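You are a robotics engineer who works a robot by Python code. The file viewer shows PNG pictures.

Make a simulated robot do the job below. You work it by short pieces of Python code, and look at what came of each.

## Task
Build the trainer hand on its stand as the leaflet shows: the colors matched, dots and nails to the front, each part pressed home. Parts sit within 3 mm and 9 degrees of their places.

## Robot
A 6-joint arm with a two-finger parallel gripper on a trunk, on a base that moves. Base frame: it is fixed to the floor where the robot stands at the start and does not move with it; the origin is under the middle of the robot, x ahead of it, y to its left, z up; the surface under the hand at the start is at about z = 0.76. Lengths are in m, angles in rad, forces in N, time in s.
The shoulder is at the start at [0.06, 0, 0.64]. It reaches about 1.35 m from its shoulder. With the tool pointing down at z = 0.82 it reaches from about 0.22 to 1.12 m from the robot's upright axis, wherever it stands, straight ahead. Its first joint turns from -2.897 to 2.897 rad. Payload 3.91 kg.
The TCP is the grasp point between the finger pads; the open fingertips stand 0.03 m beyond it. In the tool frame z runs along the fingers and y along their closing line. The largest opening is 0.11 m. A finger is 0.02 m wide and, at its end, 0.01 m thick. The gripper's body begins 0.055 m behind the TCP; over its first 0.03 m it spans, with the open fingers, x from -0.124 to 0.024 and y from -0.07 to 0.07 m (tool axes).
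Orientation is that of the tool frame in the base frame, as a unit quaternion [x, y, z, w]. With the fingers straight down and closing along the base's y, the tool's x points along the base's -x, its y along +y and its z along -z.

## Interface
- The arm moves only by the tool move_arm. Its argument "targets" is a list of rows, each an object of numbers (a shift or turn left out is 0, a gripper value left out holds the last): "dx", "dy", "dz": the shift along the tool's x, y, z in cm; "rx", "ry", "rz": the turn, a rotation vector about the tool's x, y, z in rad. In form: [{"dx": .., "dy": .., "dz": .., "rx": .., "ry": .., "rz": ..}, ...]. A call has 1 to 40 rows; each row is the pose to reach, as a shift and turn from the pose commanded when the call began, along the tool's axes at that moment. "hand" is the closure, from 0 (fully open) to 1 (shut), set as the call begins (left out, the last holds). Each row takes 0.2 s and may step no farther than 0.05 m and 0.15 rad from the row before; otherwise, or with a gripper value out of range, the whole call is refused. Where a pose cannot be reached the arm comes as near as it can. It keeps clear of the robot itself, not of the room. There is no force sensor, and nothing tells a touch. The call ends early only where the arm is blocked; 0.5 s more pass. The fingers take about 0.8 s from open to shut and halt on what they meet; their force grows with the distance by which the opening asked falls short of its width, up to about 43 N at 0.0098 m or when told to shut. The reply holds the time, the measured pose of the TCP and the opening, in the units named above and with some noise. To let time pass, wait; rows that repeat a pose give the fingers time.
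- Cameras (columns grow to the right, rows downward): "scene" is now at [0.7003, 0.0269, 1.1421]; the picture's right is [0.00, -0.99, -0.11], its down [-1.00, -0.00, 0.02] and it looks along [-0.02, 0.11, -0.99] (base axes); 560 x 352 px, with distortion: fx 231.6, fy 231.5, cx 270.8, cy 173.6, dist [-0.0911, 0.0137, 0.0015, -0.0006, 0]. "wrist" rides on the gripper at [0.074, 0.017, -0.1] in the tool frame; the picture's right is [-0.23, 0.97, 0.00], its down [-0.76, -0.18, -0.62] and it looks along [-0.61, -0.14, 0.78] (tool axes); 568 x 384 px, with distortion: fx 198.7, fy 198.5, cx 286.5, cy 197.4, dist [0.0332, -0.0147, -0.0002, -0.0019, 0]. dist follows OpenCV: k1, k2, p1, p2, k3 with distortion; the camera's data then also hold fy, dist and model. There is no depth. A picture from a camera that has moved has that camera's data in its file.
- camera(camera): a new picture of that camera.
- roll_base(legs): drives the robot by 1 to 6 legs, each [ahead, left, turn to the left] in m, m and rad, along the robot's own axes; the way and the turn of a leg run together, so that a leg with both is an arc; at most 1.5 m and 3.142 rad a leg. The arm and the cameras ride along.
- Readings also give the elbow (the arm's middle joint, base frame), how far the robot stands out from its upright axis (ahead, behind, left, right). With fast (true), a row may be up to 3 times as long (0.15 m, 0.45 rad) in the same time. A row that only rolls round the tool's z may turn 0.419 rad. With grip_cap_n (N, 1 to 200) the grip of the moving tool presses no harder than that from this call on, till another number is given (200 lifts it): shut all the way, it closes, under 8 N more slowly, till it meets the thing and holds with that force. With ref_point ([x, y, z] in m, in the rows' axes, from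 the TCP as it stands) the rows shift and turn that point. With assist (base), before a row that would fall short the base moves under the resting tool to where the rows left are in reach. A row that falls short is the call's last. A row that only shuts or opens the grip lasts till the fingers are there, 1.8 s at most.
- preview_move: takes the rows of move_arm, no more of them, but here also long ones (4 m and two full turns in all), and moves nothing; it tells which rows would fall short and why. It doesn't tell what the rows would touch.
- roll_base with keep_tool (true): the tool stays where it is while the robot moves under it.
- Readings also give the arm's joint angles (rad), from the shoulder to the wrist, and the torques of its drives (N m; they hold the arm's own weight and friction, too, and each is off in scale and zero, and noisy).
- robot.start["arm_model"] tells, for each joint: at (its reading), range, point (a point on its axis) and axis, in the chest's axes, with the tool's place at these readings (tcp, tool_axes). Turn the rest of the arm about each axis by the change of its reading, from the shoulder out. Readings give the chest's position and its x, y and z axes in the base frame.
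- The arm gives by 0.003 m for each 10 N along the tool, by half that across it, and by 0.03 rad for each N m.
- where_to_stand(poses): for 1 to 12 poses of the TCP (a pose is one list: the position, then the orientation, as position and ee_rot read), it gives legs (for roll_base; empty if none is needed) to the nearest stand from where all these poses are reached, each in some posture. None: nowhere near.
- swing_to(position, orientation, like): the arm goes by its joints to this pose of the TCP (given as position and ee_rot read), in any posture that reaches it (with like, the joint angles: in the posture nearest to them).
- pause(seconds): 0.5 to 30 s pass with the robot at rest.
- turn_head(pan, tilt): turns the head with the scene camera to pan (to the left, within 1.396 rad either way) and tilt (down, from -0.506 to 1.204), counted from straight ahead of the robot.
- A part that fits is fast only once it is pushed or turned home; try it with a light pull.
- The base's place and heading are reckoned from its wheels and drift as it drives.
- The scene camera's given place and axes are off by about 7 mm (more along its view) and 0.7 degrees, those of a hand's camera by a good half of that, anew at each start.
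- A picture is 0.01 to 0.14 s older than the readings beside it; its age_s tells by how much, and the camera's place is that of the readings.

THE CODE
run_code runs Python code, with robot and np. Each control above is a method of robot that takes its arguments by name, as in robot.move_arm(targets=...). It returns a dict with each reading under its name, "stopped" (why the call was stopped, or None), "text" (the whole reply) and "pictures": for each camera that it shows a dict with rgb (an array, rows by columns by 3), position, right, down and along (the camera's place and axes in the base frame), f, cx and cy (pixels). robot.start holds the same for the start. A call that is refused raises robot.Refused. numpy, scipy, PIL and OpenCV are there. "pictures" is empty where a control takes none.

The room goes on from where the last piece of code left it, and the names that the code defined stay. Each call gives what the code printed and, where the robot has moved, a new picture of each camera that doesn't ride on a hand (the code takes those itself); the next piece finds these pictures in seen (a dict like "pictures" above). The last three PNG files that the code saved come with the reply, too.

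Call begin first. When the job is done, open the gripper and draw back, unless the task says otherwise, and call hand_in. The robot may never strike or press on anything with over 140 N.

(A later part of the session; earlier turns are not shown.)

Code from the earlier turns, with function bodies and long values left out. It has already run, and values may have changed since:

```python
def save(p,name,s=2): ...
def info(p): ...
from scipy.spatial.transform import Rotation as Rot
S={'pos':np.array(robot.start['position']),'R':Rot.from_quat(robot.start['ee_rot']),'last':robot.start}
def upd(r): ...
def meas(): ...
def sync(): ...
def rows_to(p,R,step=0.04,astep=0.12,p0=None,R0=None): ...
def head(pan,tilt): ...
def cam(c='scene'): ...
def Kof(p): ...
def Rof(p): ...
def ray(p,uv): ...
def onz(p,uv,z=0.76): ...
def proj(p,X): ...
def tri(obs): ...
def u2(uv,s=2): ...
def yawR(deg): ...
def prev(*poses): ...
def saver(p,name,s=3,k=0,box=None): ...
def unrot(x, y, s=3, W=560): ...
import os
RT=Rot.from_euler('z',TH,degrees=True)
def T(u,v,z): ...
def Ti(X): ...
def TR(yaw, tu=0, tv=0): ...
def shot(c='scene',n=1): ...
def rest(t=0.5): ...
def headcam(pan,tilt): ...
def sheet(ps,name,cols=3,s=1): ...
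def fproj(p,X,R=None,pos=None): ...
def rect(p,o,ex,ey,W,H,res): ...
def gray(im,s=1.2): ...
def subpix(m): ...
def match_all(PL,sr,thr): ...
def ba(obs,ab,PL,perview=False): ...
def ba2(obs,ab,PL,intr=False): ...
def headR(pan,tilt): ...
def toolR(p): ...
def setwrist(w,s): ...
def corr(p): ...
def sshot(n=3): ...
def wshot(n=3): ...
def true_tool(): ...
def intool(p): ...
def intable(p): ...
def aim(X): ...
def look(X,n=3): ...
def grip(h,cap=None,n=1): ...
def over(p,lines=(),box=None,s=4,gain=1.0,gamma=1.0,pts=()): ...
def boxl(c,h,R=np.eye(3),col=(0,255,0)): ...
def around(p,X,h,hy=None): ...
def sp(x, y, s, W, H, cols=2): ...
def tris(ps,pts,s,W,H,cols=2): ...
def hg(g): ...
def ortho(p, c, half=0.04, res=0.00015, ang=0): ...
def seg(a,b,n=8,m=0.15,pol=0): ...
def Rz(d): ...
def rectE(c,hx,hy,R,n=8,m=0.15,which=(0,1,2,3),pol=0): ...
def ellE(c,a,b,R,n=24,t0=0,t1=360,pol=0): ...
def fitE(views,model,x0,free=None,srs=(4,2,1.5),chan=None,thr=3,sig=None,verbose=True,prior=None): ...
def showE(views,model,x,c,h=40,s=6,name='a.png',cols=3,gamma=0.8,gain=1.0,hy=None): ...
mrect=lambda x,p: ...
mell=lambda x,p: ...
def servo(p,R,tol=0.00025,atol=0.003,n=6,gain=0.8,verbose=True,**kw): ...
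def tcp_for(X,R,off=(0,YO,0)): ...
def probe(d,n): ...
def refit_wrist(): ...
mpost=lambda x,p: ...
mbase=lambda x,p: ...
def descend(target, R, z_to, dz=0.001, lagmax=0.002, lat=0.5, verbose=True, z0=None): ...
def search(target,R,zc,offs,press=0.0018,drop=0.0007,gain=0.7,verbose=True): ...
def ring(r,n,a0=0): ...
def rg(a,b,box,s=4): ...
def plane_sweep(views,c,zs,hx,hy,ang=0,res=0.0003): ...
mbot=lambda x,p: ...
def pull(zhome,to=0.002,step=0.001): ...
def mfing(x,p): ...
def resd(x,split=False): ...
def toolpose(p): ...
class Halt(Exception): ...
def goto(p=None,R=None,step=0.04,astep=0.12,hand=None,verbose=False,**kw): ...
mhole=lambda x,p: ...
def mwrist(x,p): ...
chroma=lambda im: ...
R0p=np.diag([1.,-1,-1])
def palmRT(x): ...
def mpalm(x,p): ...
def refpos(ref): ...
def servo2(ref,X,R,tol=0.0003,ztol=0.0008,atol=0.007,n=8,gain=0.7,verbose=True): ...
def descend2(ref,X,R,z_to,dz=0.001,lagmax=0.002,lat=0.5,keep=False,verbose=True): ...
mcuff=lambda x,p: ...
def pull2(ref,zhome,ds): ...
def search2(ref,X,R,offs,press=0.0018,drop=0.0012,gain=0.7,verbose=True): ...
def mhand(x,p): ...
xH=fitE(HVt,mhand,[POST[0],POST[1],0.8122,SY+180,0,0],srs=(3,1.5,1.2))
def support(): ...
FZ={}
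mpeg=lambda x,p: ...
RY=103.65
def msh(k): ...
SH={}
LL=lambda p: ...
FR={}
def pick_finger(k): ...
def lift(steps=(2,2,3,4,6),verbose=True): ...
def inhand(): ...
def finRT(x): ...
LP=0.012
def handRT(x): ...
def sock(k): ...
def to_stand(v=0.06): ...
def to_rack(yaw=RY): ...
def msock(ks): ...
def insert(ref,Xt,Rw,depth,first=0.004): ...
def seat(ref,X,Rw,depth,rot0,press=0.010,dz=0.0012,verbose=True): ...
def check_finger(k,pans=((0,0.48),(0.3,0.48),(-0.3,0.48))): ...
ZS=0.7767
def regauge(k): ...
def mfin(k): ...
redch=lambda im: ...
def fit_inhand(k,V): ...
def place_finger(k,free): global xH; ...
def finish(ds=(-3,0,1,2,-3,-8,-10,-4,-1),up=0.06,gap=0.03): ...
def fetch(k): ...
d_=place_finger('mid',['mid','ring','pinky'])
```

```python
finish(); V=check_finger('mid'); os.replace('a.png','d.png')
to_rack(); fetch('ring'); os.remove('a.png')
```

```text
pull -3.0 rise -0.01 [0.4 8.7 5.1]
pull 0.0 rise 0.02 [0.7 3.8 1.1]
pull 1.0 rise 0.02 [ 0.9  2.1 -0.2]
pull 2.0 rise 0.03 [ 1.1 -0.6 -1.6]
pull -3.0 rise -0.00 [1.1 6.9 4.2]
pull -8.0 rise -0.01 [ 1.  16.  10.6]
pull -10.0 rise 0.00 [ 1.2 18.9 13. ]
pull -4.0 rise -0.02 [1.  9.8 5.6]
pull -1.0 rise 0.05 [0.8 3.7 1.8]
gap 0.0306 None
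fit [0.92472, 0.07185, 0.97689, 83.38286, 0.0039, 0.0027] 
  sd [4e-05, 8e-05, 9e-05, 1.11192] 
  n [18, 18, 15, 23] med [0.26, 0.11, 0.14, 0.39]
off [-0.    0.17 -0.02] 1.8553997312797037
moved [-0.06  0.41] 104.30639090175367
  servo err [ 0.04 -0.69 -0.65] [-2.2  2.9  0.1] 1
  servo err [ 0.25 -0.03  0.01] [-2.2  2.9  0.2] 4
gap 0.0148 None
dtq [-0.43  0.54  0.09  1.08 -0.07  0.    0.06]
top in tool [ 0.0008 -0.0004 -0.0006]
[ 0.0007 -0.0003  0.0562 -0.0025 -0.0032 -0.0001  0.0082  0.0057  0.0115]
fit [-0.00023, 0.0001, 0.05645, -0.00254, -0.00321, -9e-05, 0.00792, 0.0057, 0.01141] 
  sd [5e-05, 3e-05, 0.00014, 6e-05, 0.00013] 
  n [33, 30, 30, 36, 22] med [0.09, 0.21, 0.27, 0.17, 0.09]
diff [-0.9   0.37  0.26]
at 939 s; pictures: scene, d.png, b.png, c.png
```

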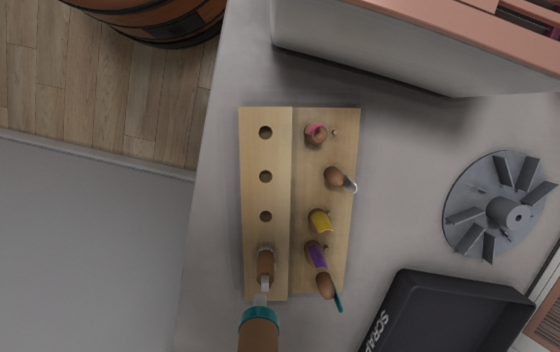

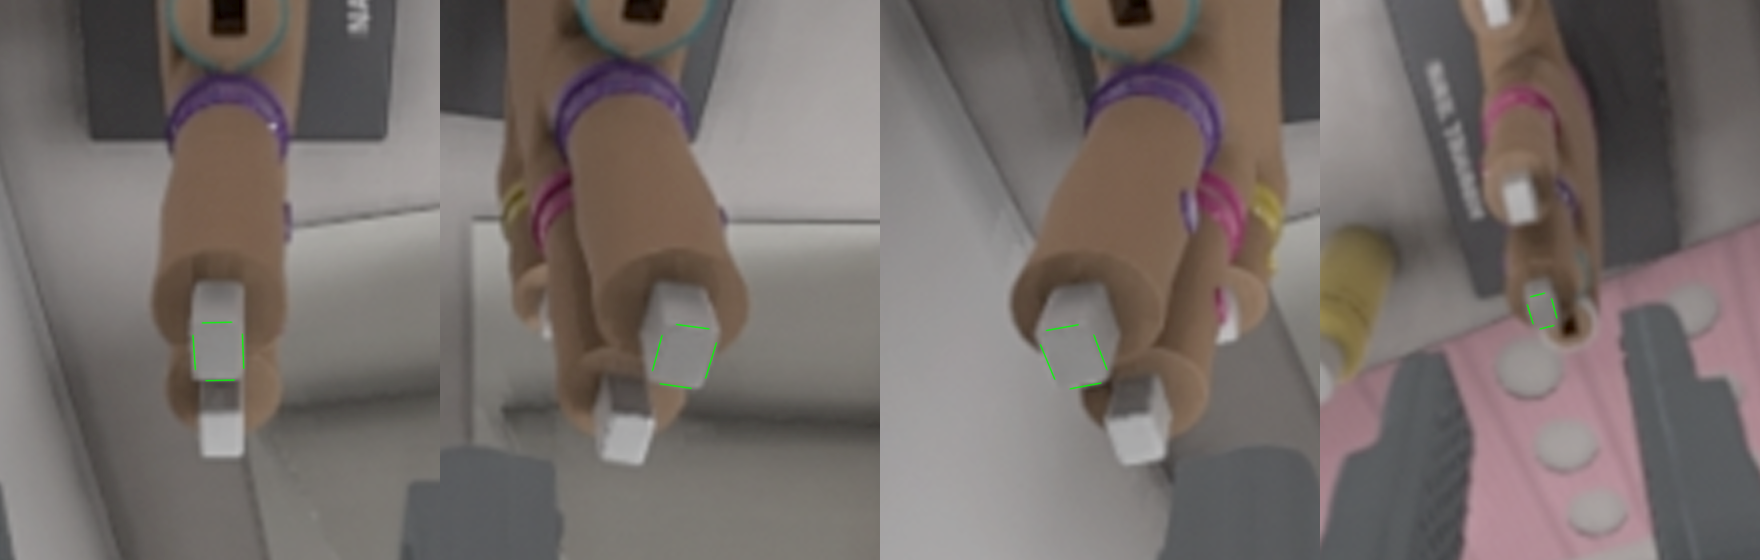

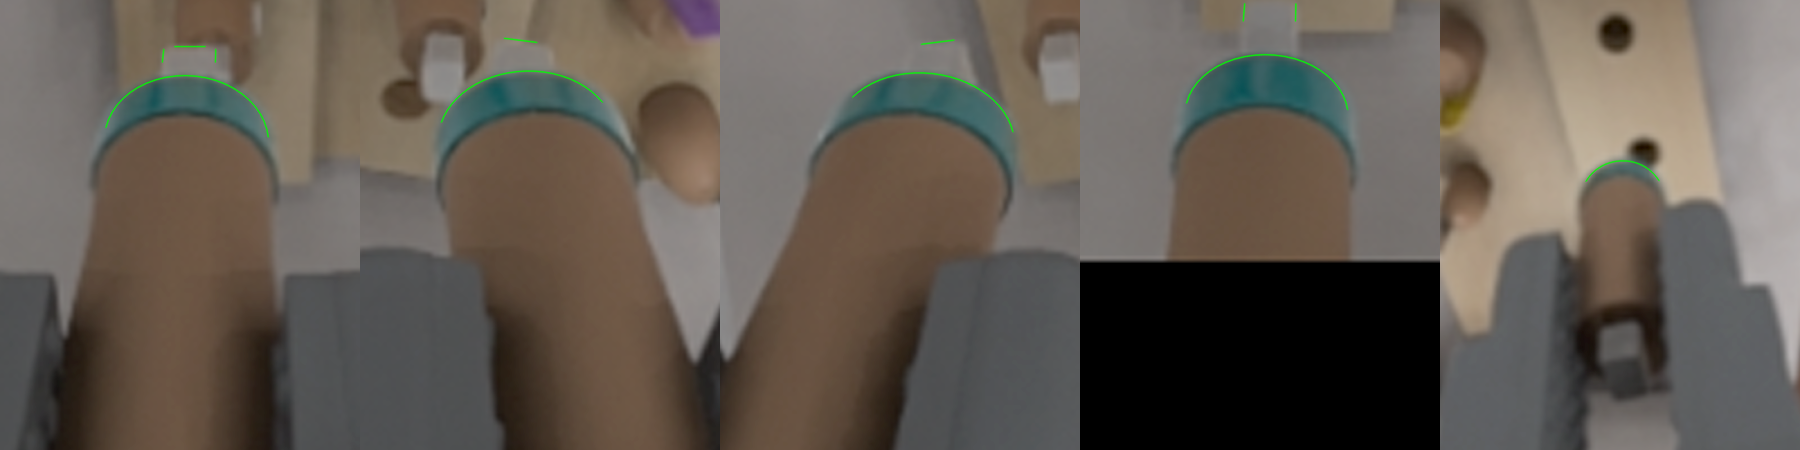

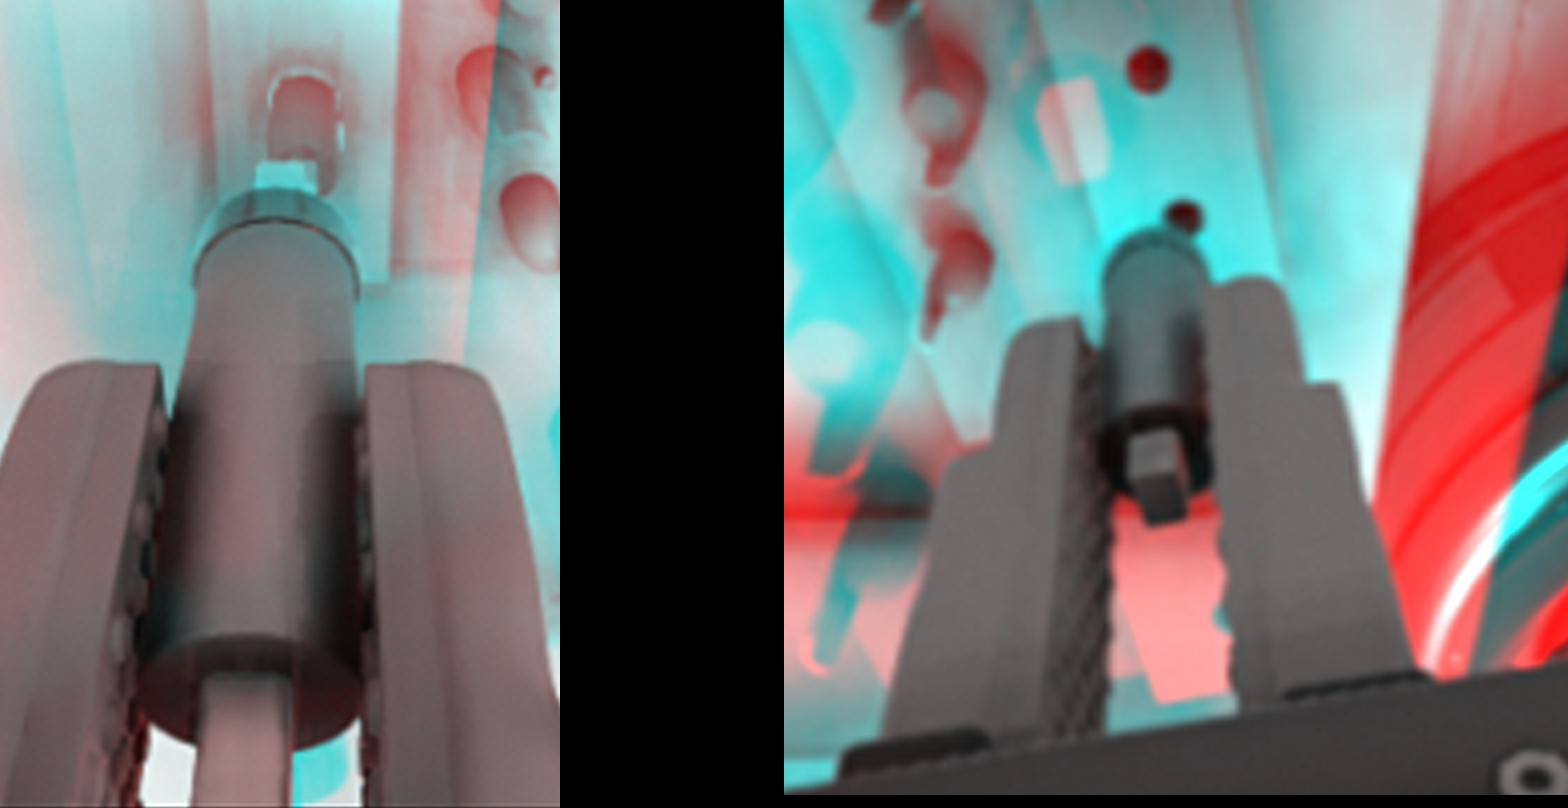

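```python
FR['ring']['x0'][:2]=[0.0,0.0]
d_=place_finger('ring',['ring','pinky']); print(d_)
```

```text
fit [0.92314, 0.06199, 0.81252, 81.52746, 0.00084, 0.00014] 
  sd [3e-05, 3e-05] 
  n [48, 48, 48] med [0.16, 0.09, 0.08]
hand moved [-0.02 -0.07]
  servo err [-0.12 -0.23  0.01] [ 4.5  3.9 -2.6] 1
  servo err [-0.25  0.02 -0.19] [ 4.4  3.9 -2.6] 1
dz 0.5 lag -0.7 xy [ 0.5 -0.2] rot [-4.4 -3.8  2.6] dtq [ 0.3 -0.9  0.3  0.  -0.1] 0.0147
dz -0.2 lag -0.4 xy [-0.37 -0.35] rot [-4.5 -4.   2.6] dtq [ 0.1 -0.3  0.2  0.  -0.1] 0.0147
dz -0.9 lag -0.1 xy [-0.14  0.4 ] rot [-4.6 -3.8  2.6] dtq [-0.2 -0.1  0.3 -0.1 -0.1] 0.0147
dz -1.6 lag 0.2 xy [-0.01  0.1 ] rot [-4.2 -4.1  2.6] dtq [ 0.8  1.4  0.5 -0.   0. ] 0.0147
dz -3.5 lag -0.7 xy [0.3 0.1] rot [-2.9 -3.5  2.6] dtq [ 1.1 -0.9  0.4 -0.1 -0. ] 0.0147
dz -3.9 lag -0.4 xy [-0.21  0.09] rot [ 0.6 -7.   2.9] dtq [ 2.3  0.3  1.  -0.6  0.5] 0.0147
dz -4.0 lag 0.8 xy [-0.21  0.12] rot [ 5.3 -3.   0.1] dtq [ 1.3  0.8  0.6 -0.6  0.4] 0.0147
dz -5.7 lag 0.2 xy [0.02 0.14] rot [ 2.9 -0.2 -0.1] dtq [ 1.   0.8  0.8 -0.5 -0. ] 0.0147
dz -6.9 lag 0.2 xy [0.39 0.44] rot [-0.2  0.3 -0.2] dtq [-0.3 -0.2 -0.1 -0.1  0.1] 0.0147
dz -8.6 lag -0.3 xy [0.44 0.43] rot [ 0.   0.6 -0.1] dtq [ 0.4  0.   0.2  0.  -0.1] 0.0147
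dz -8.7 lag 0.8 xy [0.45 0.42] rot [-0.1  0.5 -0.1] dtq [ 0.5  0.   0.4  0.  -0.2] 0.0147
dz -11.0 lag -0.3 xy [0.38 0.13] rot [ 0.2  1.3 -0.1] dtq [ 0.5 -0.2  0.3  0.  -0.3] 0.0147
dz -11.7 lag 0.2 xy [0.17 0.38] rot [-0.4 -0.   0.3] dtq [ 1.2  1.9  1.3 -0.3  0.3] 0.0147
dz -11.8 lag 1.3 xy [0.13 0.34] rot [-0.5 -1.8  0.2] dtq [ 0.7  2.7  3.6 -0.2  0.8] 0.0147
dz -11.8 lag 2.5 xy [0.13 0.34] rot [-0.5 -1.8  0.2] dtq [ 0.8  3.5  4.7 -0.2  0.8] 0.0147
dz -11.8 lag 3.7 xy [0.1  0.36] rot [-0.3 -1.9  0.8] dtq [ 1.2  5.9  4.9 -0.1  0.7] 0.0147
dz -11.8 lag 5.7 xy [0.14 0.41] rot [ 0.5 -1.5  1. ] dtq [ 1.4  9.6  7.1 -0.1  0.4] 0.0147
dz -11.8 lag 7.7 xy [0.21 0.39] rot [ 0.9 -3.2  0.6] dtq [ 1.1 14.6 11.  -0.3  0.4] 0.0147
dz -11.8 lag 9.7 xy [0.27 0.38] rot [ 0.8 -3.7  0.4] dtq [ 1.2 16.8 12.4 -0.3  0.4] 0.0147
dz -11.8 lag 11.7 xy [0.33 0.4 ] rot [ 0.7 -5.2  0.4] dtq [ 1.1 20.4 14.8 -0.3  0.6] 0.0147
-0.011811898105462793
at 972 s; pictures: scene, b.png
```

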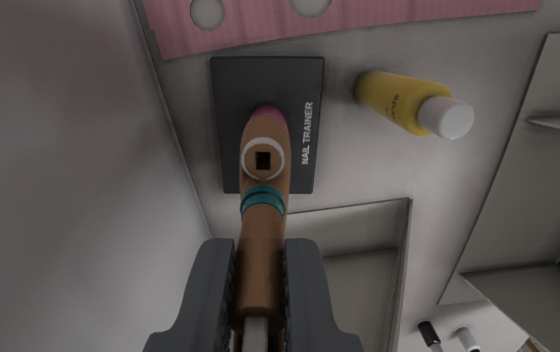

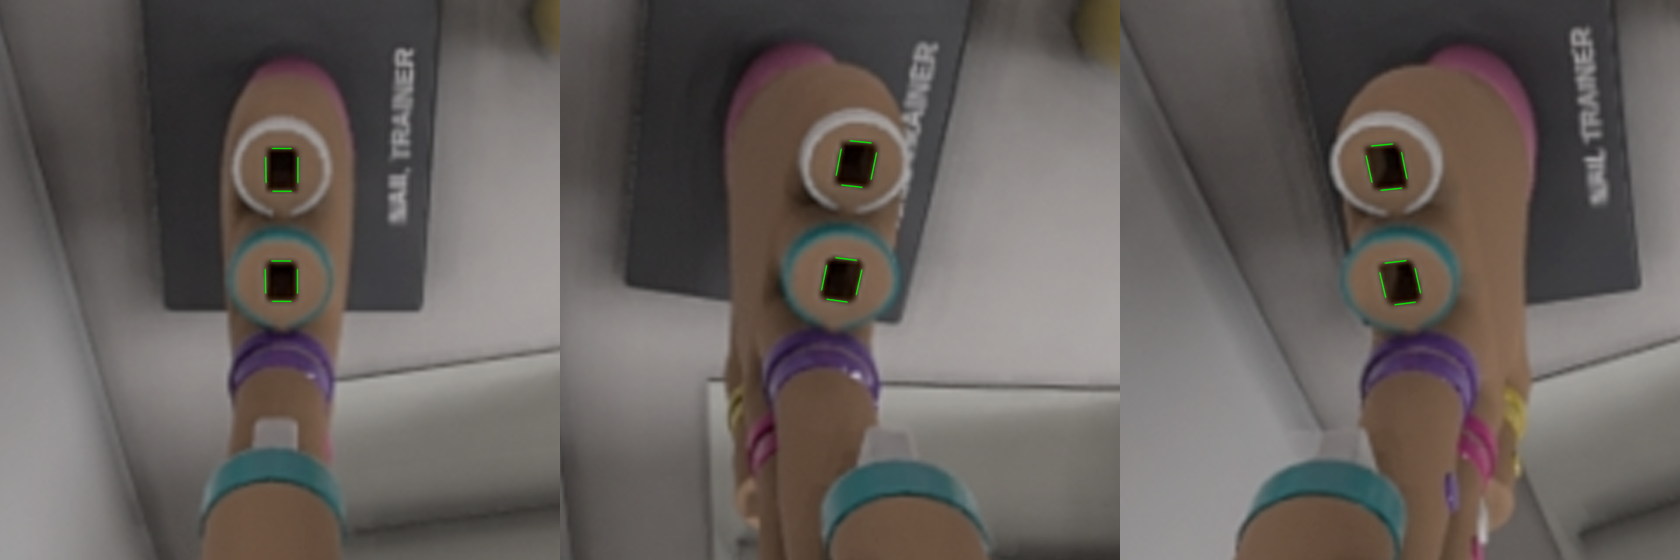

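```python
def regauge(k):
    c=FZ[k]; goto(T(c[0]+0.006,c[1]-0.035,max(0.90,c[2]+0.07)),TR(RY),hand=hg(0.031)); V=[]
    for pn in (0,0.3,-0.3): head(pn,0.4); rest(); V.append(intable(sshot()))
    x=fitE(V,mpeg,c,free=(0,1,3),srs=(3,1.5,1.2),verbose=False); print('moved',((x-c)[:2]*1000).round(2),x[3])
    if np.linalg.norm((x-c)[:2])>0.0012: raise Halt('finger moved')
    FZ[k][:2]=x[:2]
finish(); V=check_finger('ring'); os.replace('a.png','d.png')
to_rack(); fetch('pinky'); os.remove('a.png')
```

```text
pull -3.0 rise -0.04 [-1.1  5.9  3.4]
pull 0.0 rise -0.06 [-0.2  2.3  1.5]
pull 1.0 rise -0.01 [0.6 1.3 0.2]
pull 2.0 rise 0.01 [ 0.9 -1.  -1.4]
pull -3.0 rise 0.00 [1.2 4.1 3. ]
pull -8.0 rise -0.00 [ 1.3 13.6  9.3]
pull -10.0 rise -0.08 [ 1.8 16.7 10.6]
pull -4.0 rise -0.07 [1.  9.8 5.8]
pull -1.0 rise -0.01 [0.3 2.1 1.2]
gap 0.0303 None
fit [0.92172, 0.05159, 0.9689, 83.99688, 0.0039, 0.0027] 
  sd [5e-05, 6e-05, 8e-05, 1.37172] 
  n [21, 21, 17, 23] med [0.23, 0.26, 0.31, 0.15]
off [ 0.05  0.33 -0.1 ] 2.469418623791043
moved [-0.18  0.51] 104.52970200937075
  servo err [-0.5   0.27 -0.77] [-2.6  3.3  1.1] 1
  servo err [-0.09  0.25  0.02] [-2.5  3.4  1.2] 1
gap 0.0133 None
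dtq [ 0.21  0.   -0.15  0.11  0.   -0.01 -0.03]
top in tool [-0.0006 -0.0001  0.0024]
[-0.0006  0.      0.0471 -0.0024 -0.     -0.001   0.0074  0.0057  0.0115]
fit [-0.00038, -6e-05, 0.04537, -0.00239, -4e-05, -0.00101, 0.00807, 0.0057, 0.0124] 
  sd [0.00011, 4e-05, 0.00013, 7e-05, 0.00015] 
  n [34, 25, 27, 36, 6] med [0.2, 0.3, 0.37, 0.23, 0.23]
diff [ 0.24 -0.09 -1.72]
at 1023 s; pictures: scene, d.png, b.png, c.png
```

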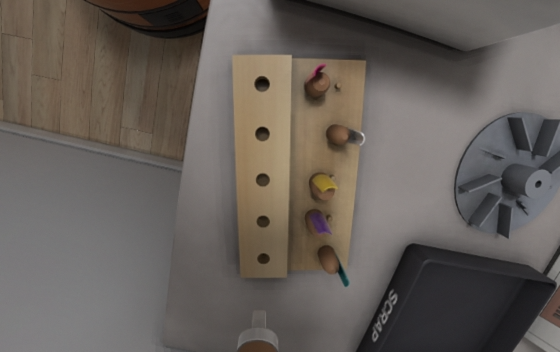

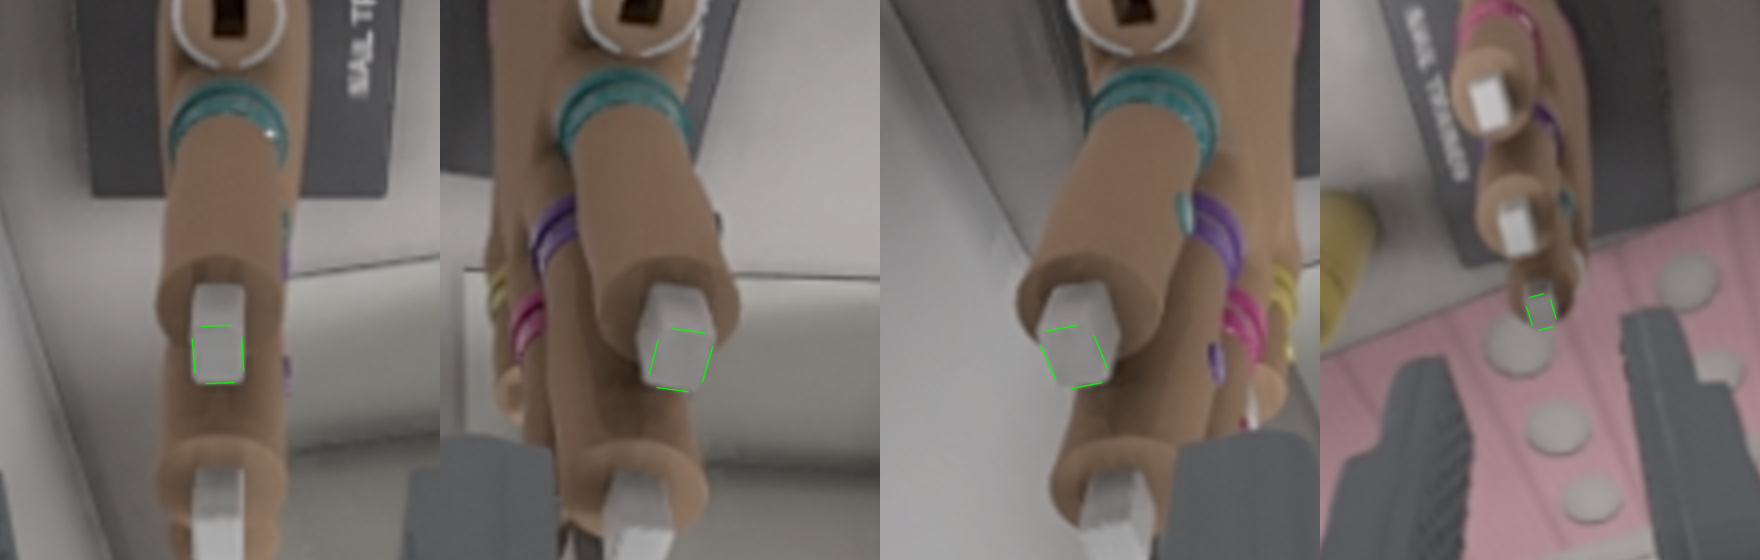

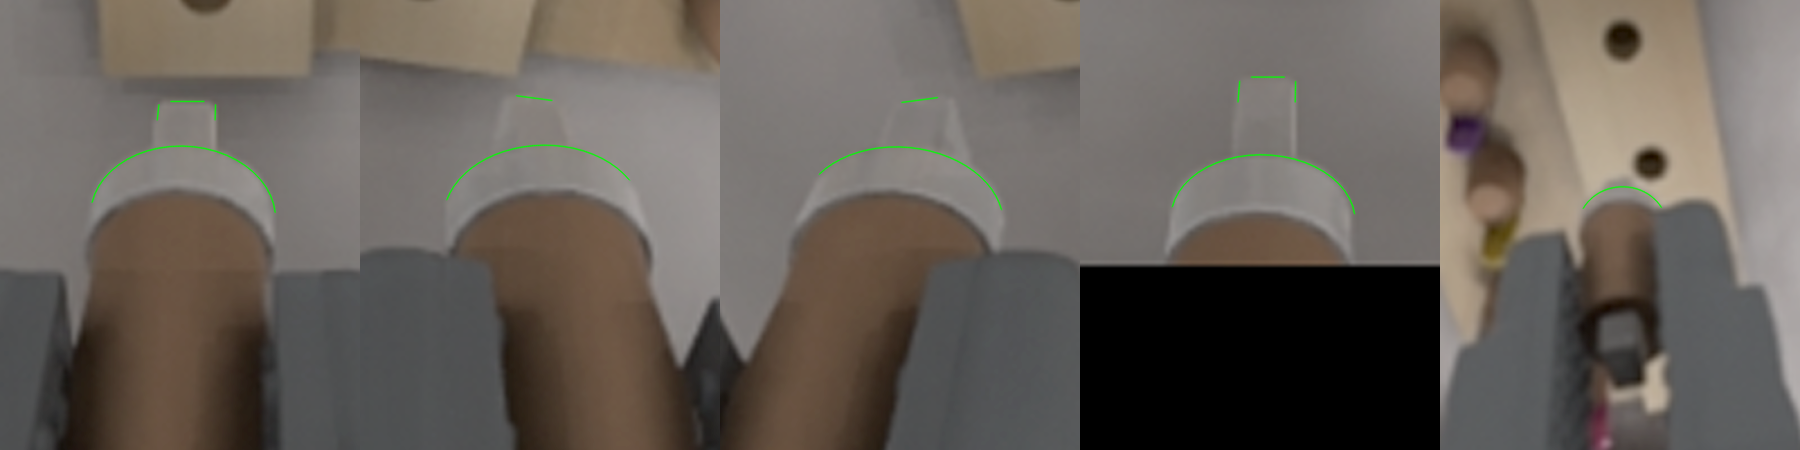

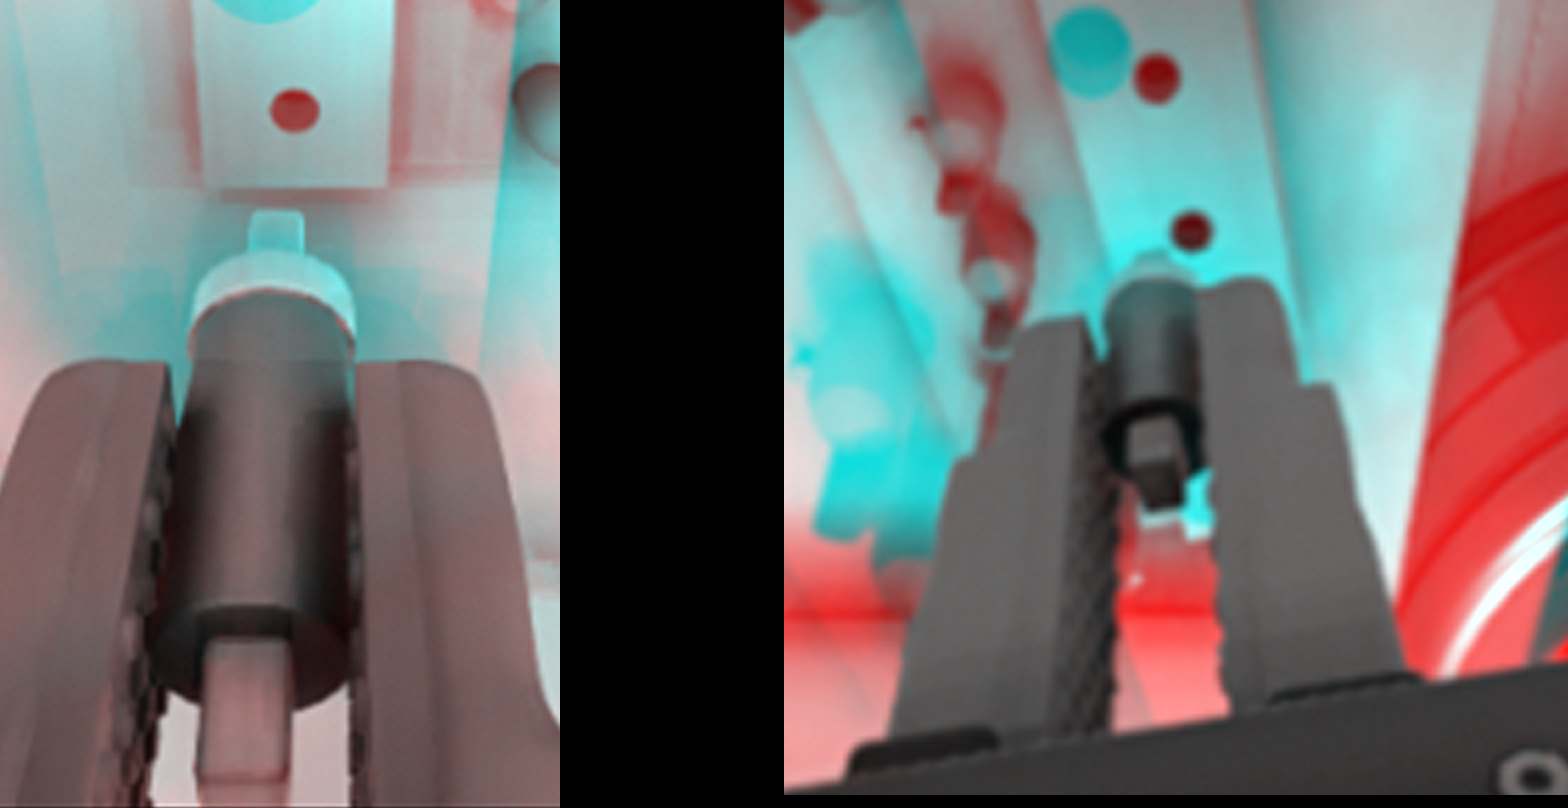

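```python
def place_finger(k,free):
    global xH
    FR[k]['foot']=np.r_[0.5*FR[k]['x0'][:2]+0.5*FR[k]['x'][:2],FR[k]['x0'][2]]
    Rk=FR[k]['R']; ref=FR[k]['foot']-Rk[:,2]*LP
    sk=sock(k); to_stand(sk[1]-0.004)
    goto(T(sk[0],sk[1]-0.004,0.962+ref[2]),step=0.015); V=[]
    for pn,tl in ((0,0.4),(0.3,0.4),(-0.3,0.4)): head(pn,tl); rest(); V.append(intable(sshot()))
    head(0,0.48)
    x=fitE(V,msock(free),xH,free=(0,1),srs=(3,1.5,1.2)); print('hand moved',((x-xH)[:2]*1000).round(2))
    showE(V,msock(free),x,sock(k),80,3.5,name='b.png')
    if np.linalg.norm((x-xH)[:2])>0.0008: raise Halt('hand moved')
    xH=x; sk=sock(k)+np.array([0.0002,0,0])
    Rw=Rot.from_matrix(RT.as_matrix()@handRT(xH)[1]@Rk.T); X=T(*sk)
    servo2(ref,X+T(0,-0.001,0.05),Rw,tol=0.0008,n=3)
    servo2(ref,X+[0,0,0.008],Rw,tol=0.0007,n=4)
    t,Rt=servo2(ref,X+[0,0,0.002],Rw,tol=0.0003,n=8); rot0=Ti((Rt*Rw.inv()).as_rotvec())*1000
    S['job']=(ref,X,Rw,rot0)
    r=descend2(ref,X,Rw,X[2]-0.004,lagmax=0.002)
    if r!='done':
        r=search2(ref,X,Rw,[(0,0)]*3+ring(0.4,6)+ring(0.8,8)); print(r)
        if r!='in': raise Halt('not in')
    zh=seat(ref,X,Rw,LP,rot0); S['zh']=zh
    return zh-X[2]
d_=place_finger('pinky',['pinky']); print(d_)
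```

```text
fit [0.92311, 0.06192, 0.81252, 81.52746, 0.00084, 0.00014] 
  sd [4e-05, 5e-05] 
  n [24, 24, 24] med [0.11, 0.08, 0.08]
hand moved [-0.02 -0.07]
  servo err [ 0.28  0.23 -0.22] [ 3.7  1.5 -5.3] 1
  servo err [0.12 0.02 0.38] [ 3.7  1.4 -5.3] 1
  servo err [-0.02  0.27 -0.52] [ 3.6  1.6 -5.3] 1
dz 1.2 lag -0.3 xy [0.45 0.11] rot [-3.8 -1.5  5.3] dtq [-0.2  0.2 -0.3 -0.1  0. ] 0.0133
dz -0.5 lag -1.0 xy [-0.3   0.04] rot [-3.6 -1.5  5.3] dtq [ 0.5  0.6 -0.2 -0.1  0. ] 0.0133
dz -0.3 lag 0.2 xy [ 0.11 -0.3 ] rot [-3.6 -1.5  5.3] dtq [ 0.3  0.5  0.2  0.  -0.1] 0.0133
dz -1.1 lag 0.4 xy [ 0.14 -0.52] rot [-3.6 -1.4  5.3] dtq [ 0.5  0.5  0.2 -0.  -0.1] 0.0133
dz -1.7 lag 0.8 xy [ 0.27 -0.77] rot [-3.6 -1.4  5.3] dtq [ 0.3  0.4  0.4 -0.  -0.1] 0.0133
dz -4.7 lag -1.2 xy [ 0.31 -0.01] rot [-3.7  0.9  5.2] dtq [ 0.1 -0.1 -0.1  0.  -0.3] 0.0133
dz -5.5 lag -0.8 xy [-0.32 -0.14] rot [ 0.1 -0.5 -0. ] dtq [ 0.  -0.1  0.1  0.   0.2] 0.0133
dz -6.1 lag -0.2 xy [-0.24  0.13] rot [-1.1  0.1 -0.2] dtq [-0.9  0.4 -0.1  0.2 -0.1] 0.0133
dz -6.2 lag 0.9 xy [-0.15  0.16] rot [-1.5  0.5 -0.1] dtq [ 0.1  0.5  0.5  0.3 -0.2] 0.0133
dz -8.4 lag -0.1 xy [-0.01  0.05] rot [0.1 0.3 0.1] dtq [ 0.2 -0.1  0.2 -0.  -0.2] 0.0133
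dz -8.5 lag 1.0 xy [-0.02 -0.05] rot [0. 0. 0.] dtq [ 0.5  0.3  0.2 -0.  -0.1] 0.0133
dz -10.5 lag 0.2 xy [ 0.16 -0.41] rot [0.1 0.2 0. ] dtq [ 0.2  0.   0.   0.  -0.2] 0.0133
dz -12.2 lag -0.4 xy [0.29 0.09] rot [-0.7  0.9 -0.1] dtq [ 0.3  0.6  0.3  0.1 -0.3] 0.0133
dz -12.3 lag 0.7 xy [0.29 0.01] rot [0.6 0.1 0. ] dtq [ 0.9  2.   1.8 -0.  -0.2] 0.0133
dz -12.1 lag 2.2 xy [-0.02 -0.12] rot [ 0.3 -0.3 -0. ] dtq [ 0.9  4.5  3.1  0.  -0.3] 0.0133
dz -12.1 lag 3.4 xy [ 0.03 -0.16] rot [ 0.9 -1.2  0. ] dtq [ 0.7  6.   4.4 -0.1 -0.2] 0.0133
dz -12.1 lag 5.4 xy [-0.04 -0.17] rot [ 1.1 -2.8  0. ] dtq [ 0.8  9.5  6.6 -0.2 -0. ] 0.0133
dz -12.2 lag 7.3 xy [-0.01 -0.16] rot [-0.1 -3.7 -0.2] dtq [-1.  14.2  9.1  0.2  0. ] 0.0133
dz -12.1 lag 9.4 xy [ 0.04 -0.22] rot [-0.8 -4.4 -0.1] dtq [-1.6 17.3 11.7  0.2  0.2] 0.0133
dz -12.1 lag 11.4 xy [ 0.06 -0.23] rot [-1.3 -5.4 -0.4] dtq [-1.7 20.3 14.1  0.4  0.2] 0.0133
-0.012106348801897981
at 1056 s; pictures: scene, b.png
```

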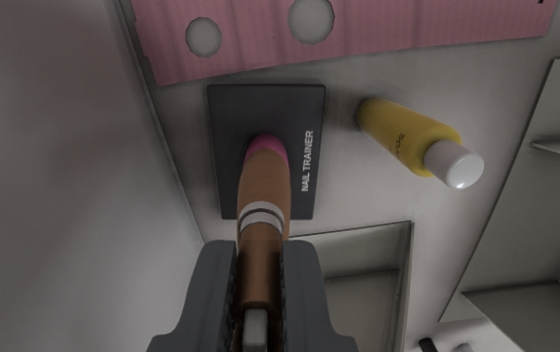

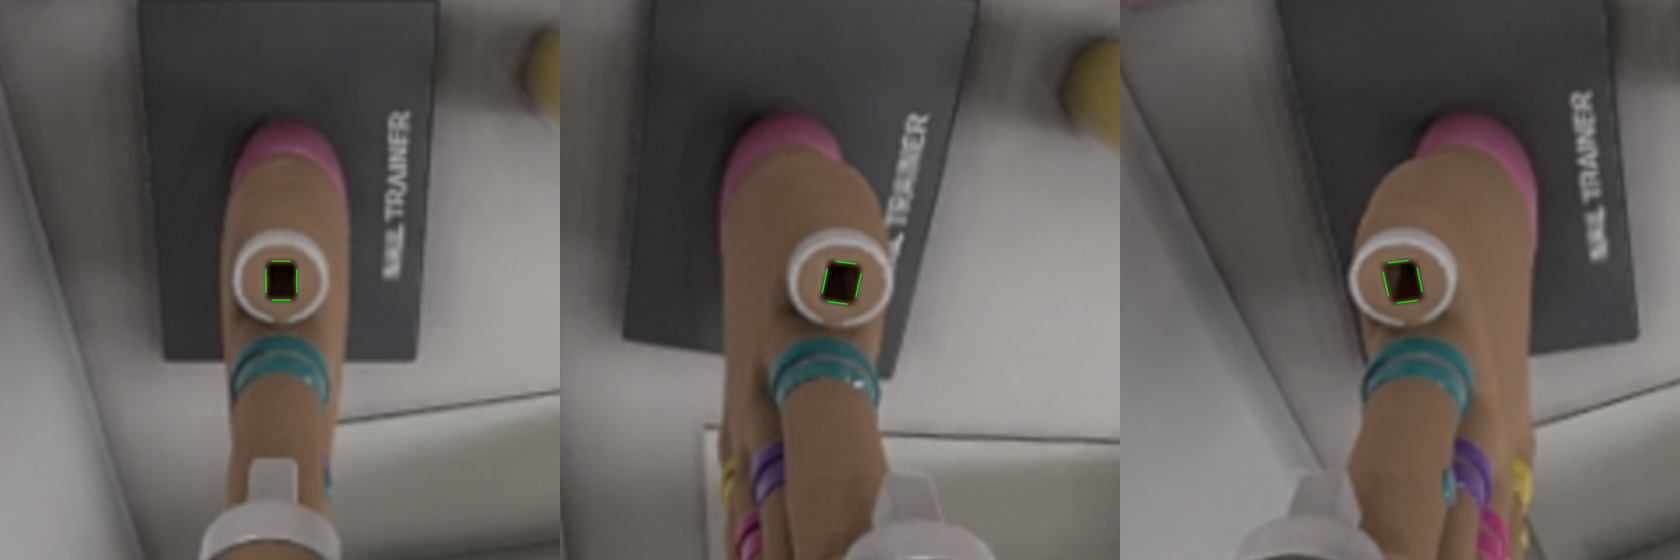

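```python
finish(up=0.07); V=check_finger('pinky'); os.replace('a.png','d.png')
to_rack(); TV=[]
goto(None,None,hand=hg(0.06))
for (u,v,z),y in (((0.53,-0.53,0.89),RY),((0.555,-0.62,0.87),RY),((0.555,-0.62,0.92),10),((0.45,-0.56,0.87),10),((0.44,-0.50,0.88),10),((0.46,-0.50,0.93),-77),((0.50,-0.45,0.90),-77),((0.53,-0.50,0.93),-167),((0.60,-0.50,0.89),-167),((0.61,-0.56,0.89),-167)):
    goto(T(u,v,z),TR(y),step=0.025)
    if z<0.91:
        for pn in (0,0.3,-0.3): head(pn,0.3); rest(); TV.append(intable(sshot()))
        head(0,0.3)
sheet([over(p,(),None,1.1,gamma=0.8) for p in TV[::3]],'a.png',3)
```

```text
pull -3.0 rise -0.04 [-1.6  6.5  4.2]
pull 0.0 rise 0.02 [0.4 2.3 1.3]
pull 1.0 rise 0.01 [-1.   1.5 -0.4]
pull 2.0 rise -0.04 [-0.  -1.3 -1.6]
pull -3.0 rise -0.03 [0.9 3.8 2.6]
pull -8.0 rise -0.08 [-1.8 13.   9.8]
pull -10.0 rise 0.00 [-1.6 15.6 10.6]
pull -4.0 rise 0.00 [-1.8 10.2  5.8]
pull -1.0 rise 0.00 [0.2 4.2 1.9]
gap 0.03 None
fit [0.91896, 0.0321, 0.94891, 79.48677, 0.0039, 0.0027] 
  sd [5e-05, 9e-05, 0.00013, 1.45952] 
  n [24, 19, 21, 17] med [0.28, 0.2, 0.21, 0.36]
off [0.19 0.1  0.1 ] -2.0406889747429346
at 1145 s; pictures: scene, d.png, a.png
```

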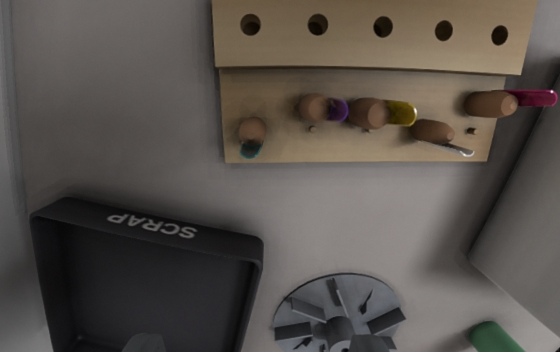

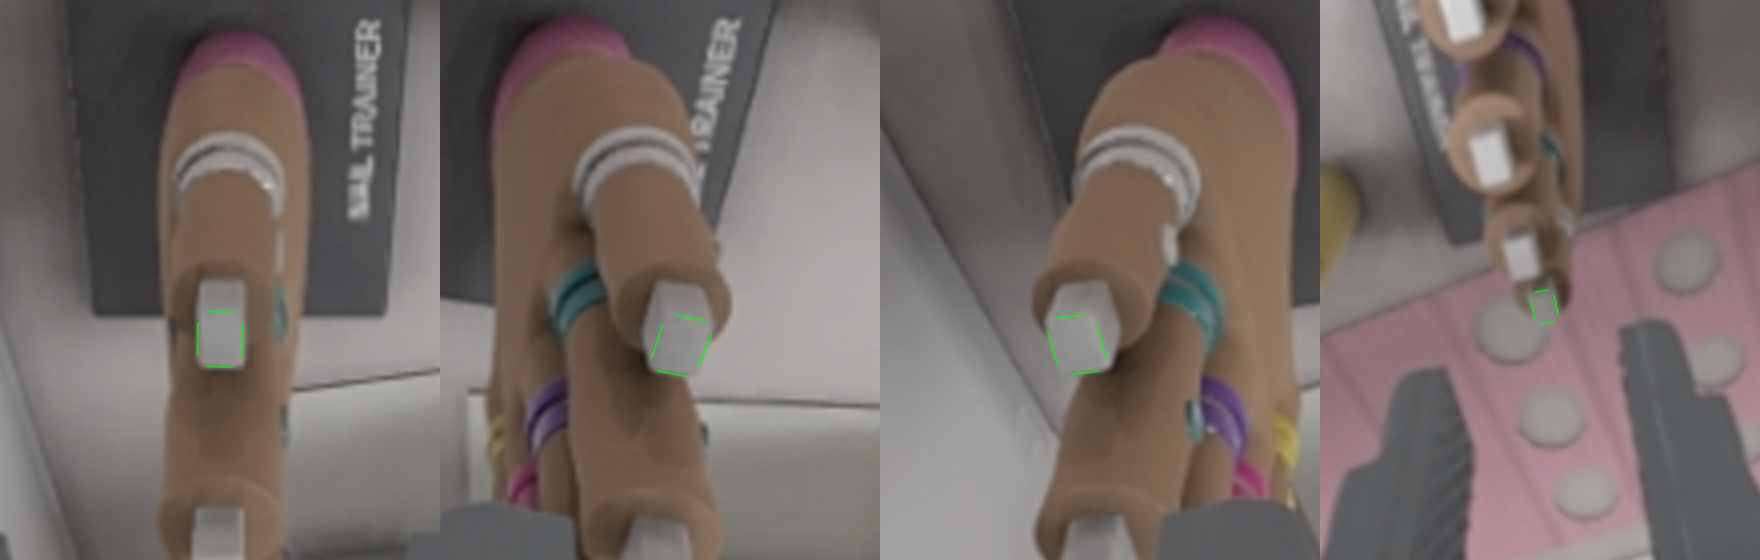

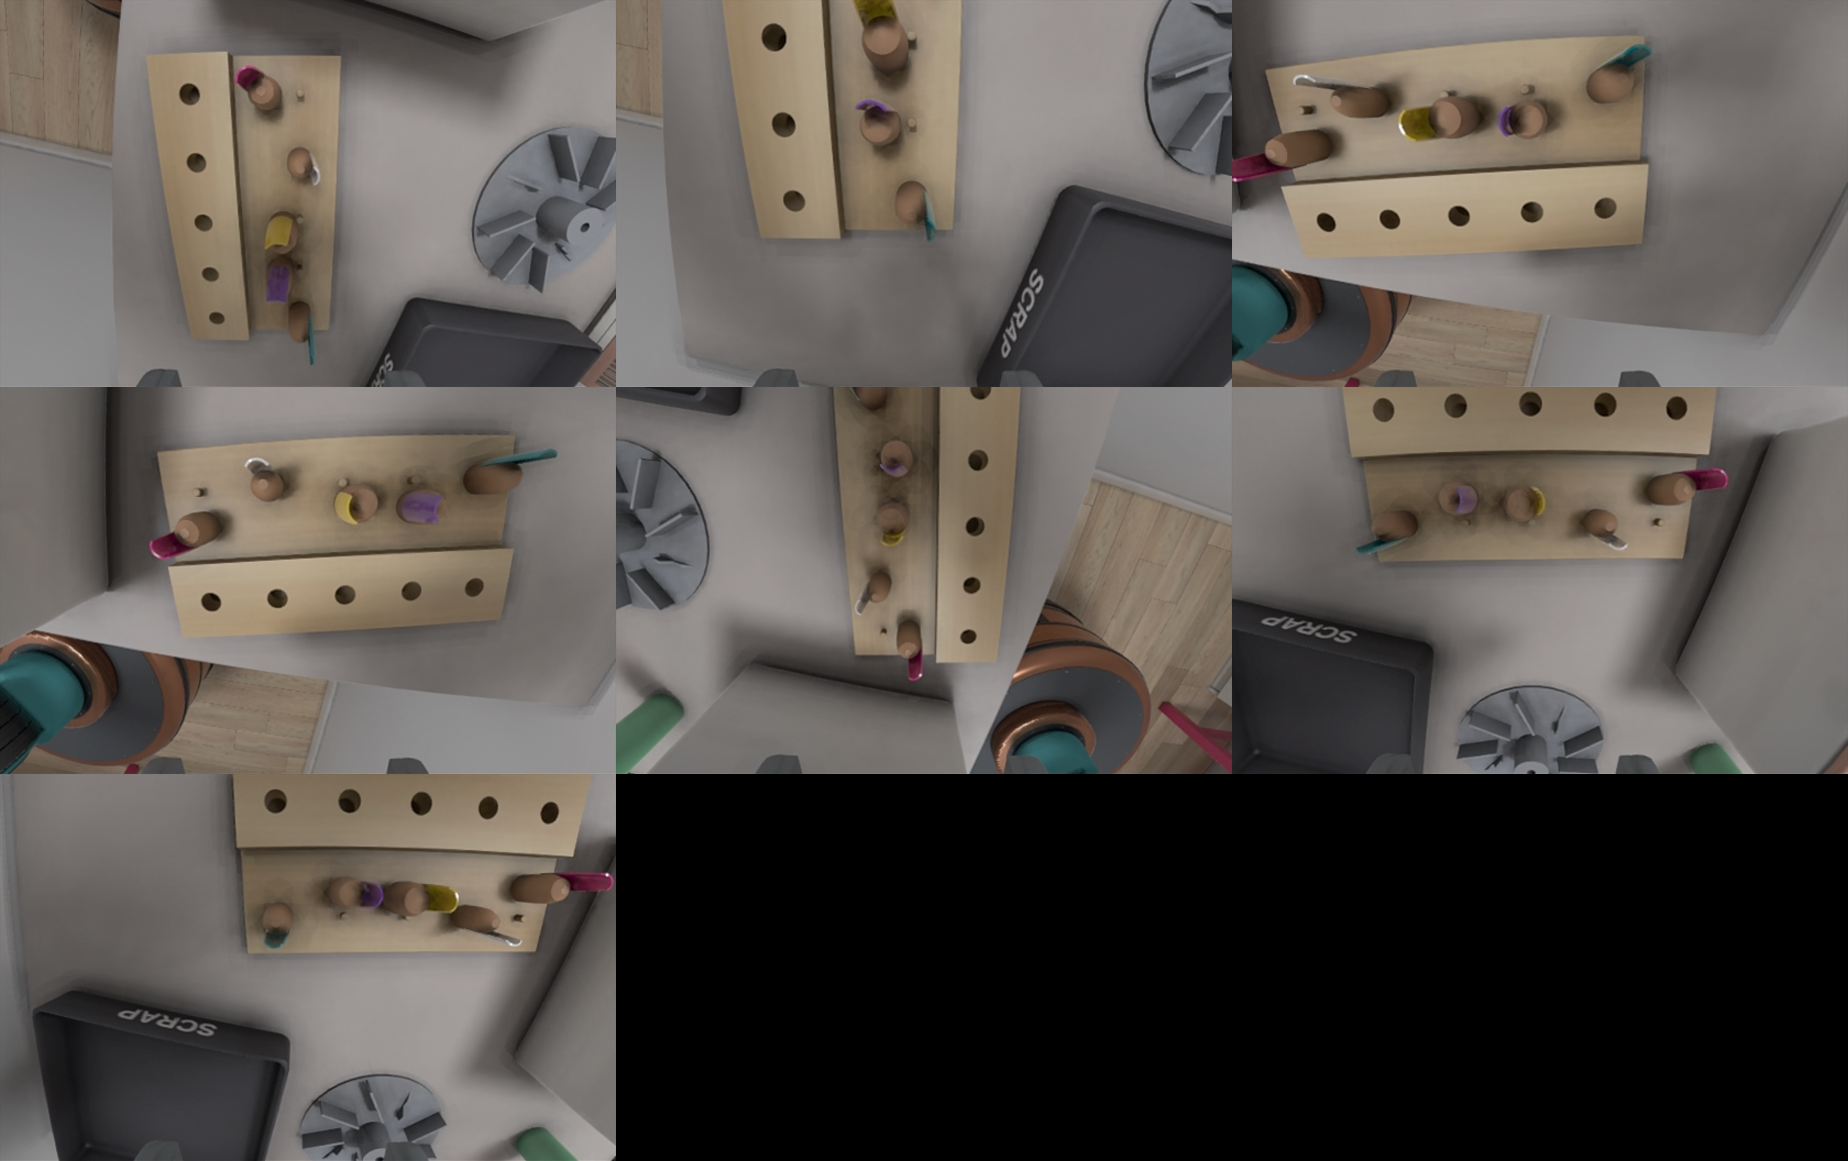

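```python
p=TV[0]
TC={k:onz(p,[((x+.5)/1.1-.5,(y+.5)/1.1-.5)],0.775)[0] for k,(x,y) in dict(index=(265,94),pinky=(299,163),thumb=(281,226),mid=(281,266),ring=(298,318)).items()}
print(TC)
def tipviews(k,c=None,dmax=0.13):
    c=np.r_[TC[k][:2],0.785] if c is None else c
    return [p for p in TV if np.linalg.norm(p['position']-c)<dmax+0.04 and 35<fproj(p,c)[1]<315 and 35<fproj(p,c)[0]<525]
for k,nm in (('thumb','a.png'),('ring','b.png'),('index','c.png')):
    vv=tipviews(k); print(k,len(vv)); vv=vv[::max(1,len(vv)//8)][:8]
    sheet([over(p,(),around(p,np.r_[TC[k][:2],0.788],38),5.5,gamma=0.7) for p in vv],nm,4)
```

```text
{'index': array([ 0.4975, -0.4432,  0.775 ]), 'pinky': array([ 0.5232, -0.4744,  0.775 ]), 'thumb': array([ 0.5217, -0.5139,  0.775 ]), 'mid': array([ 0.5277, -0.541 ,  0.775 ]), 'ring': array([ 0.5481, -0.5797,  0.775 ])}
thumb 16
ring 13
index 11
at 1145 s; pictures: a.png, b.png, c.png
```

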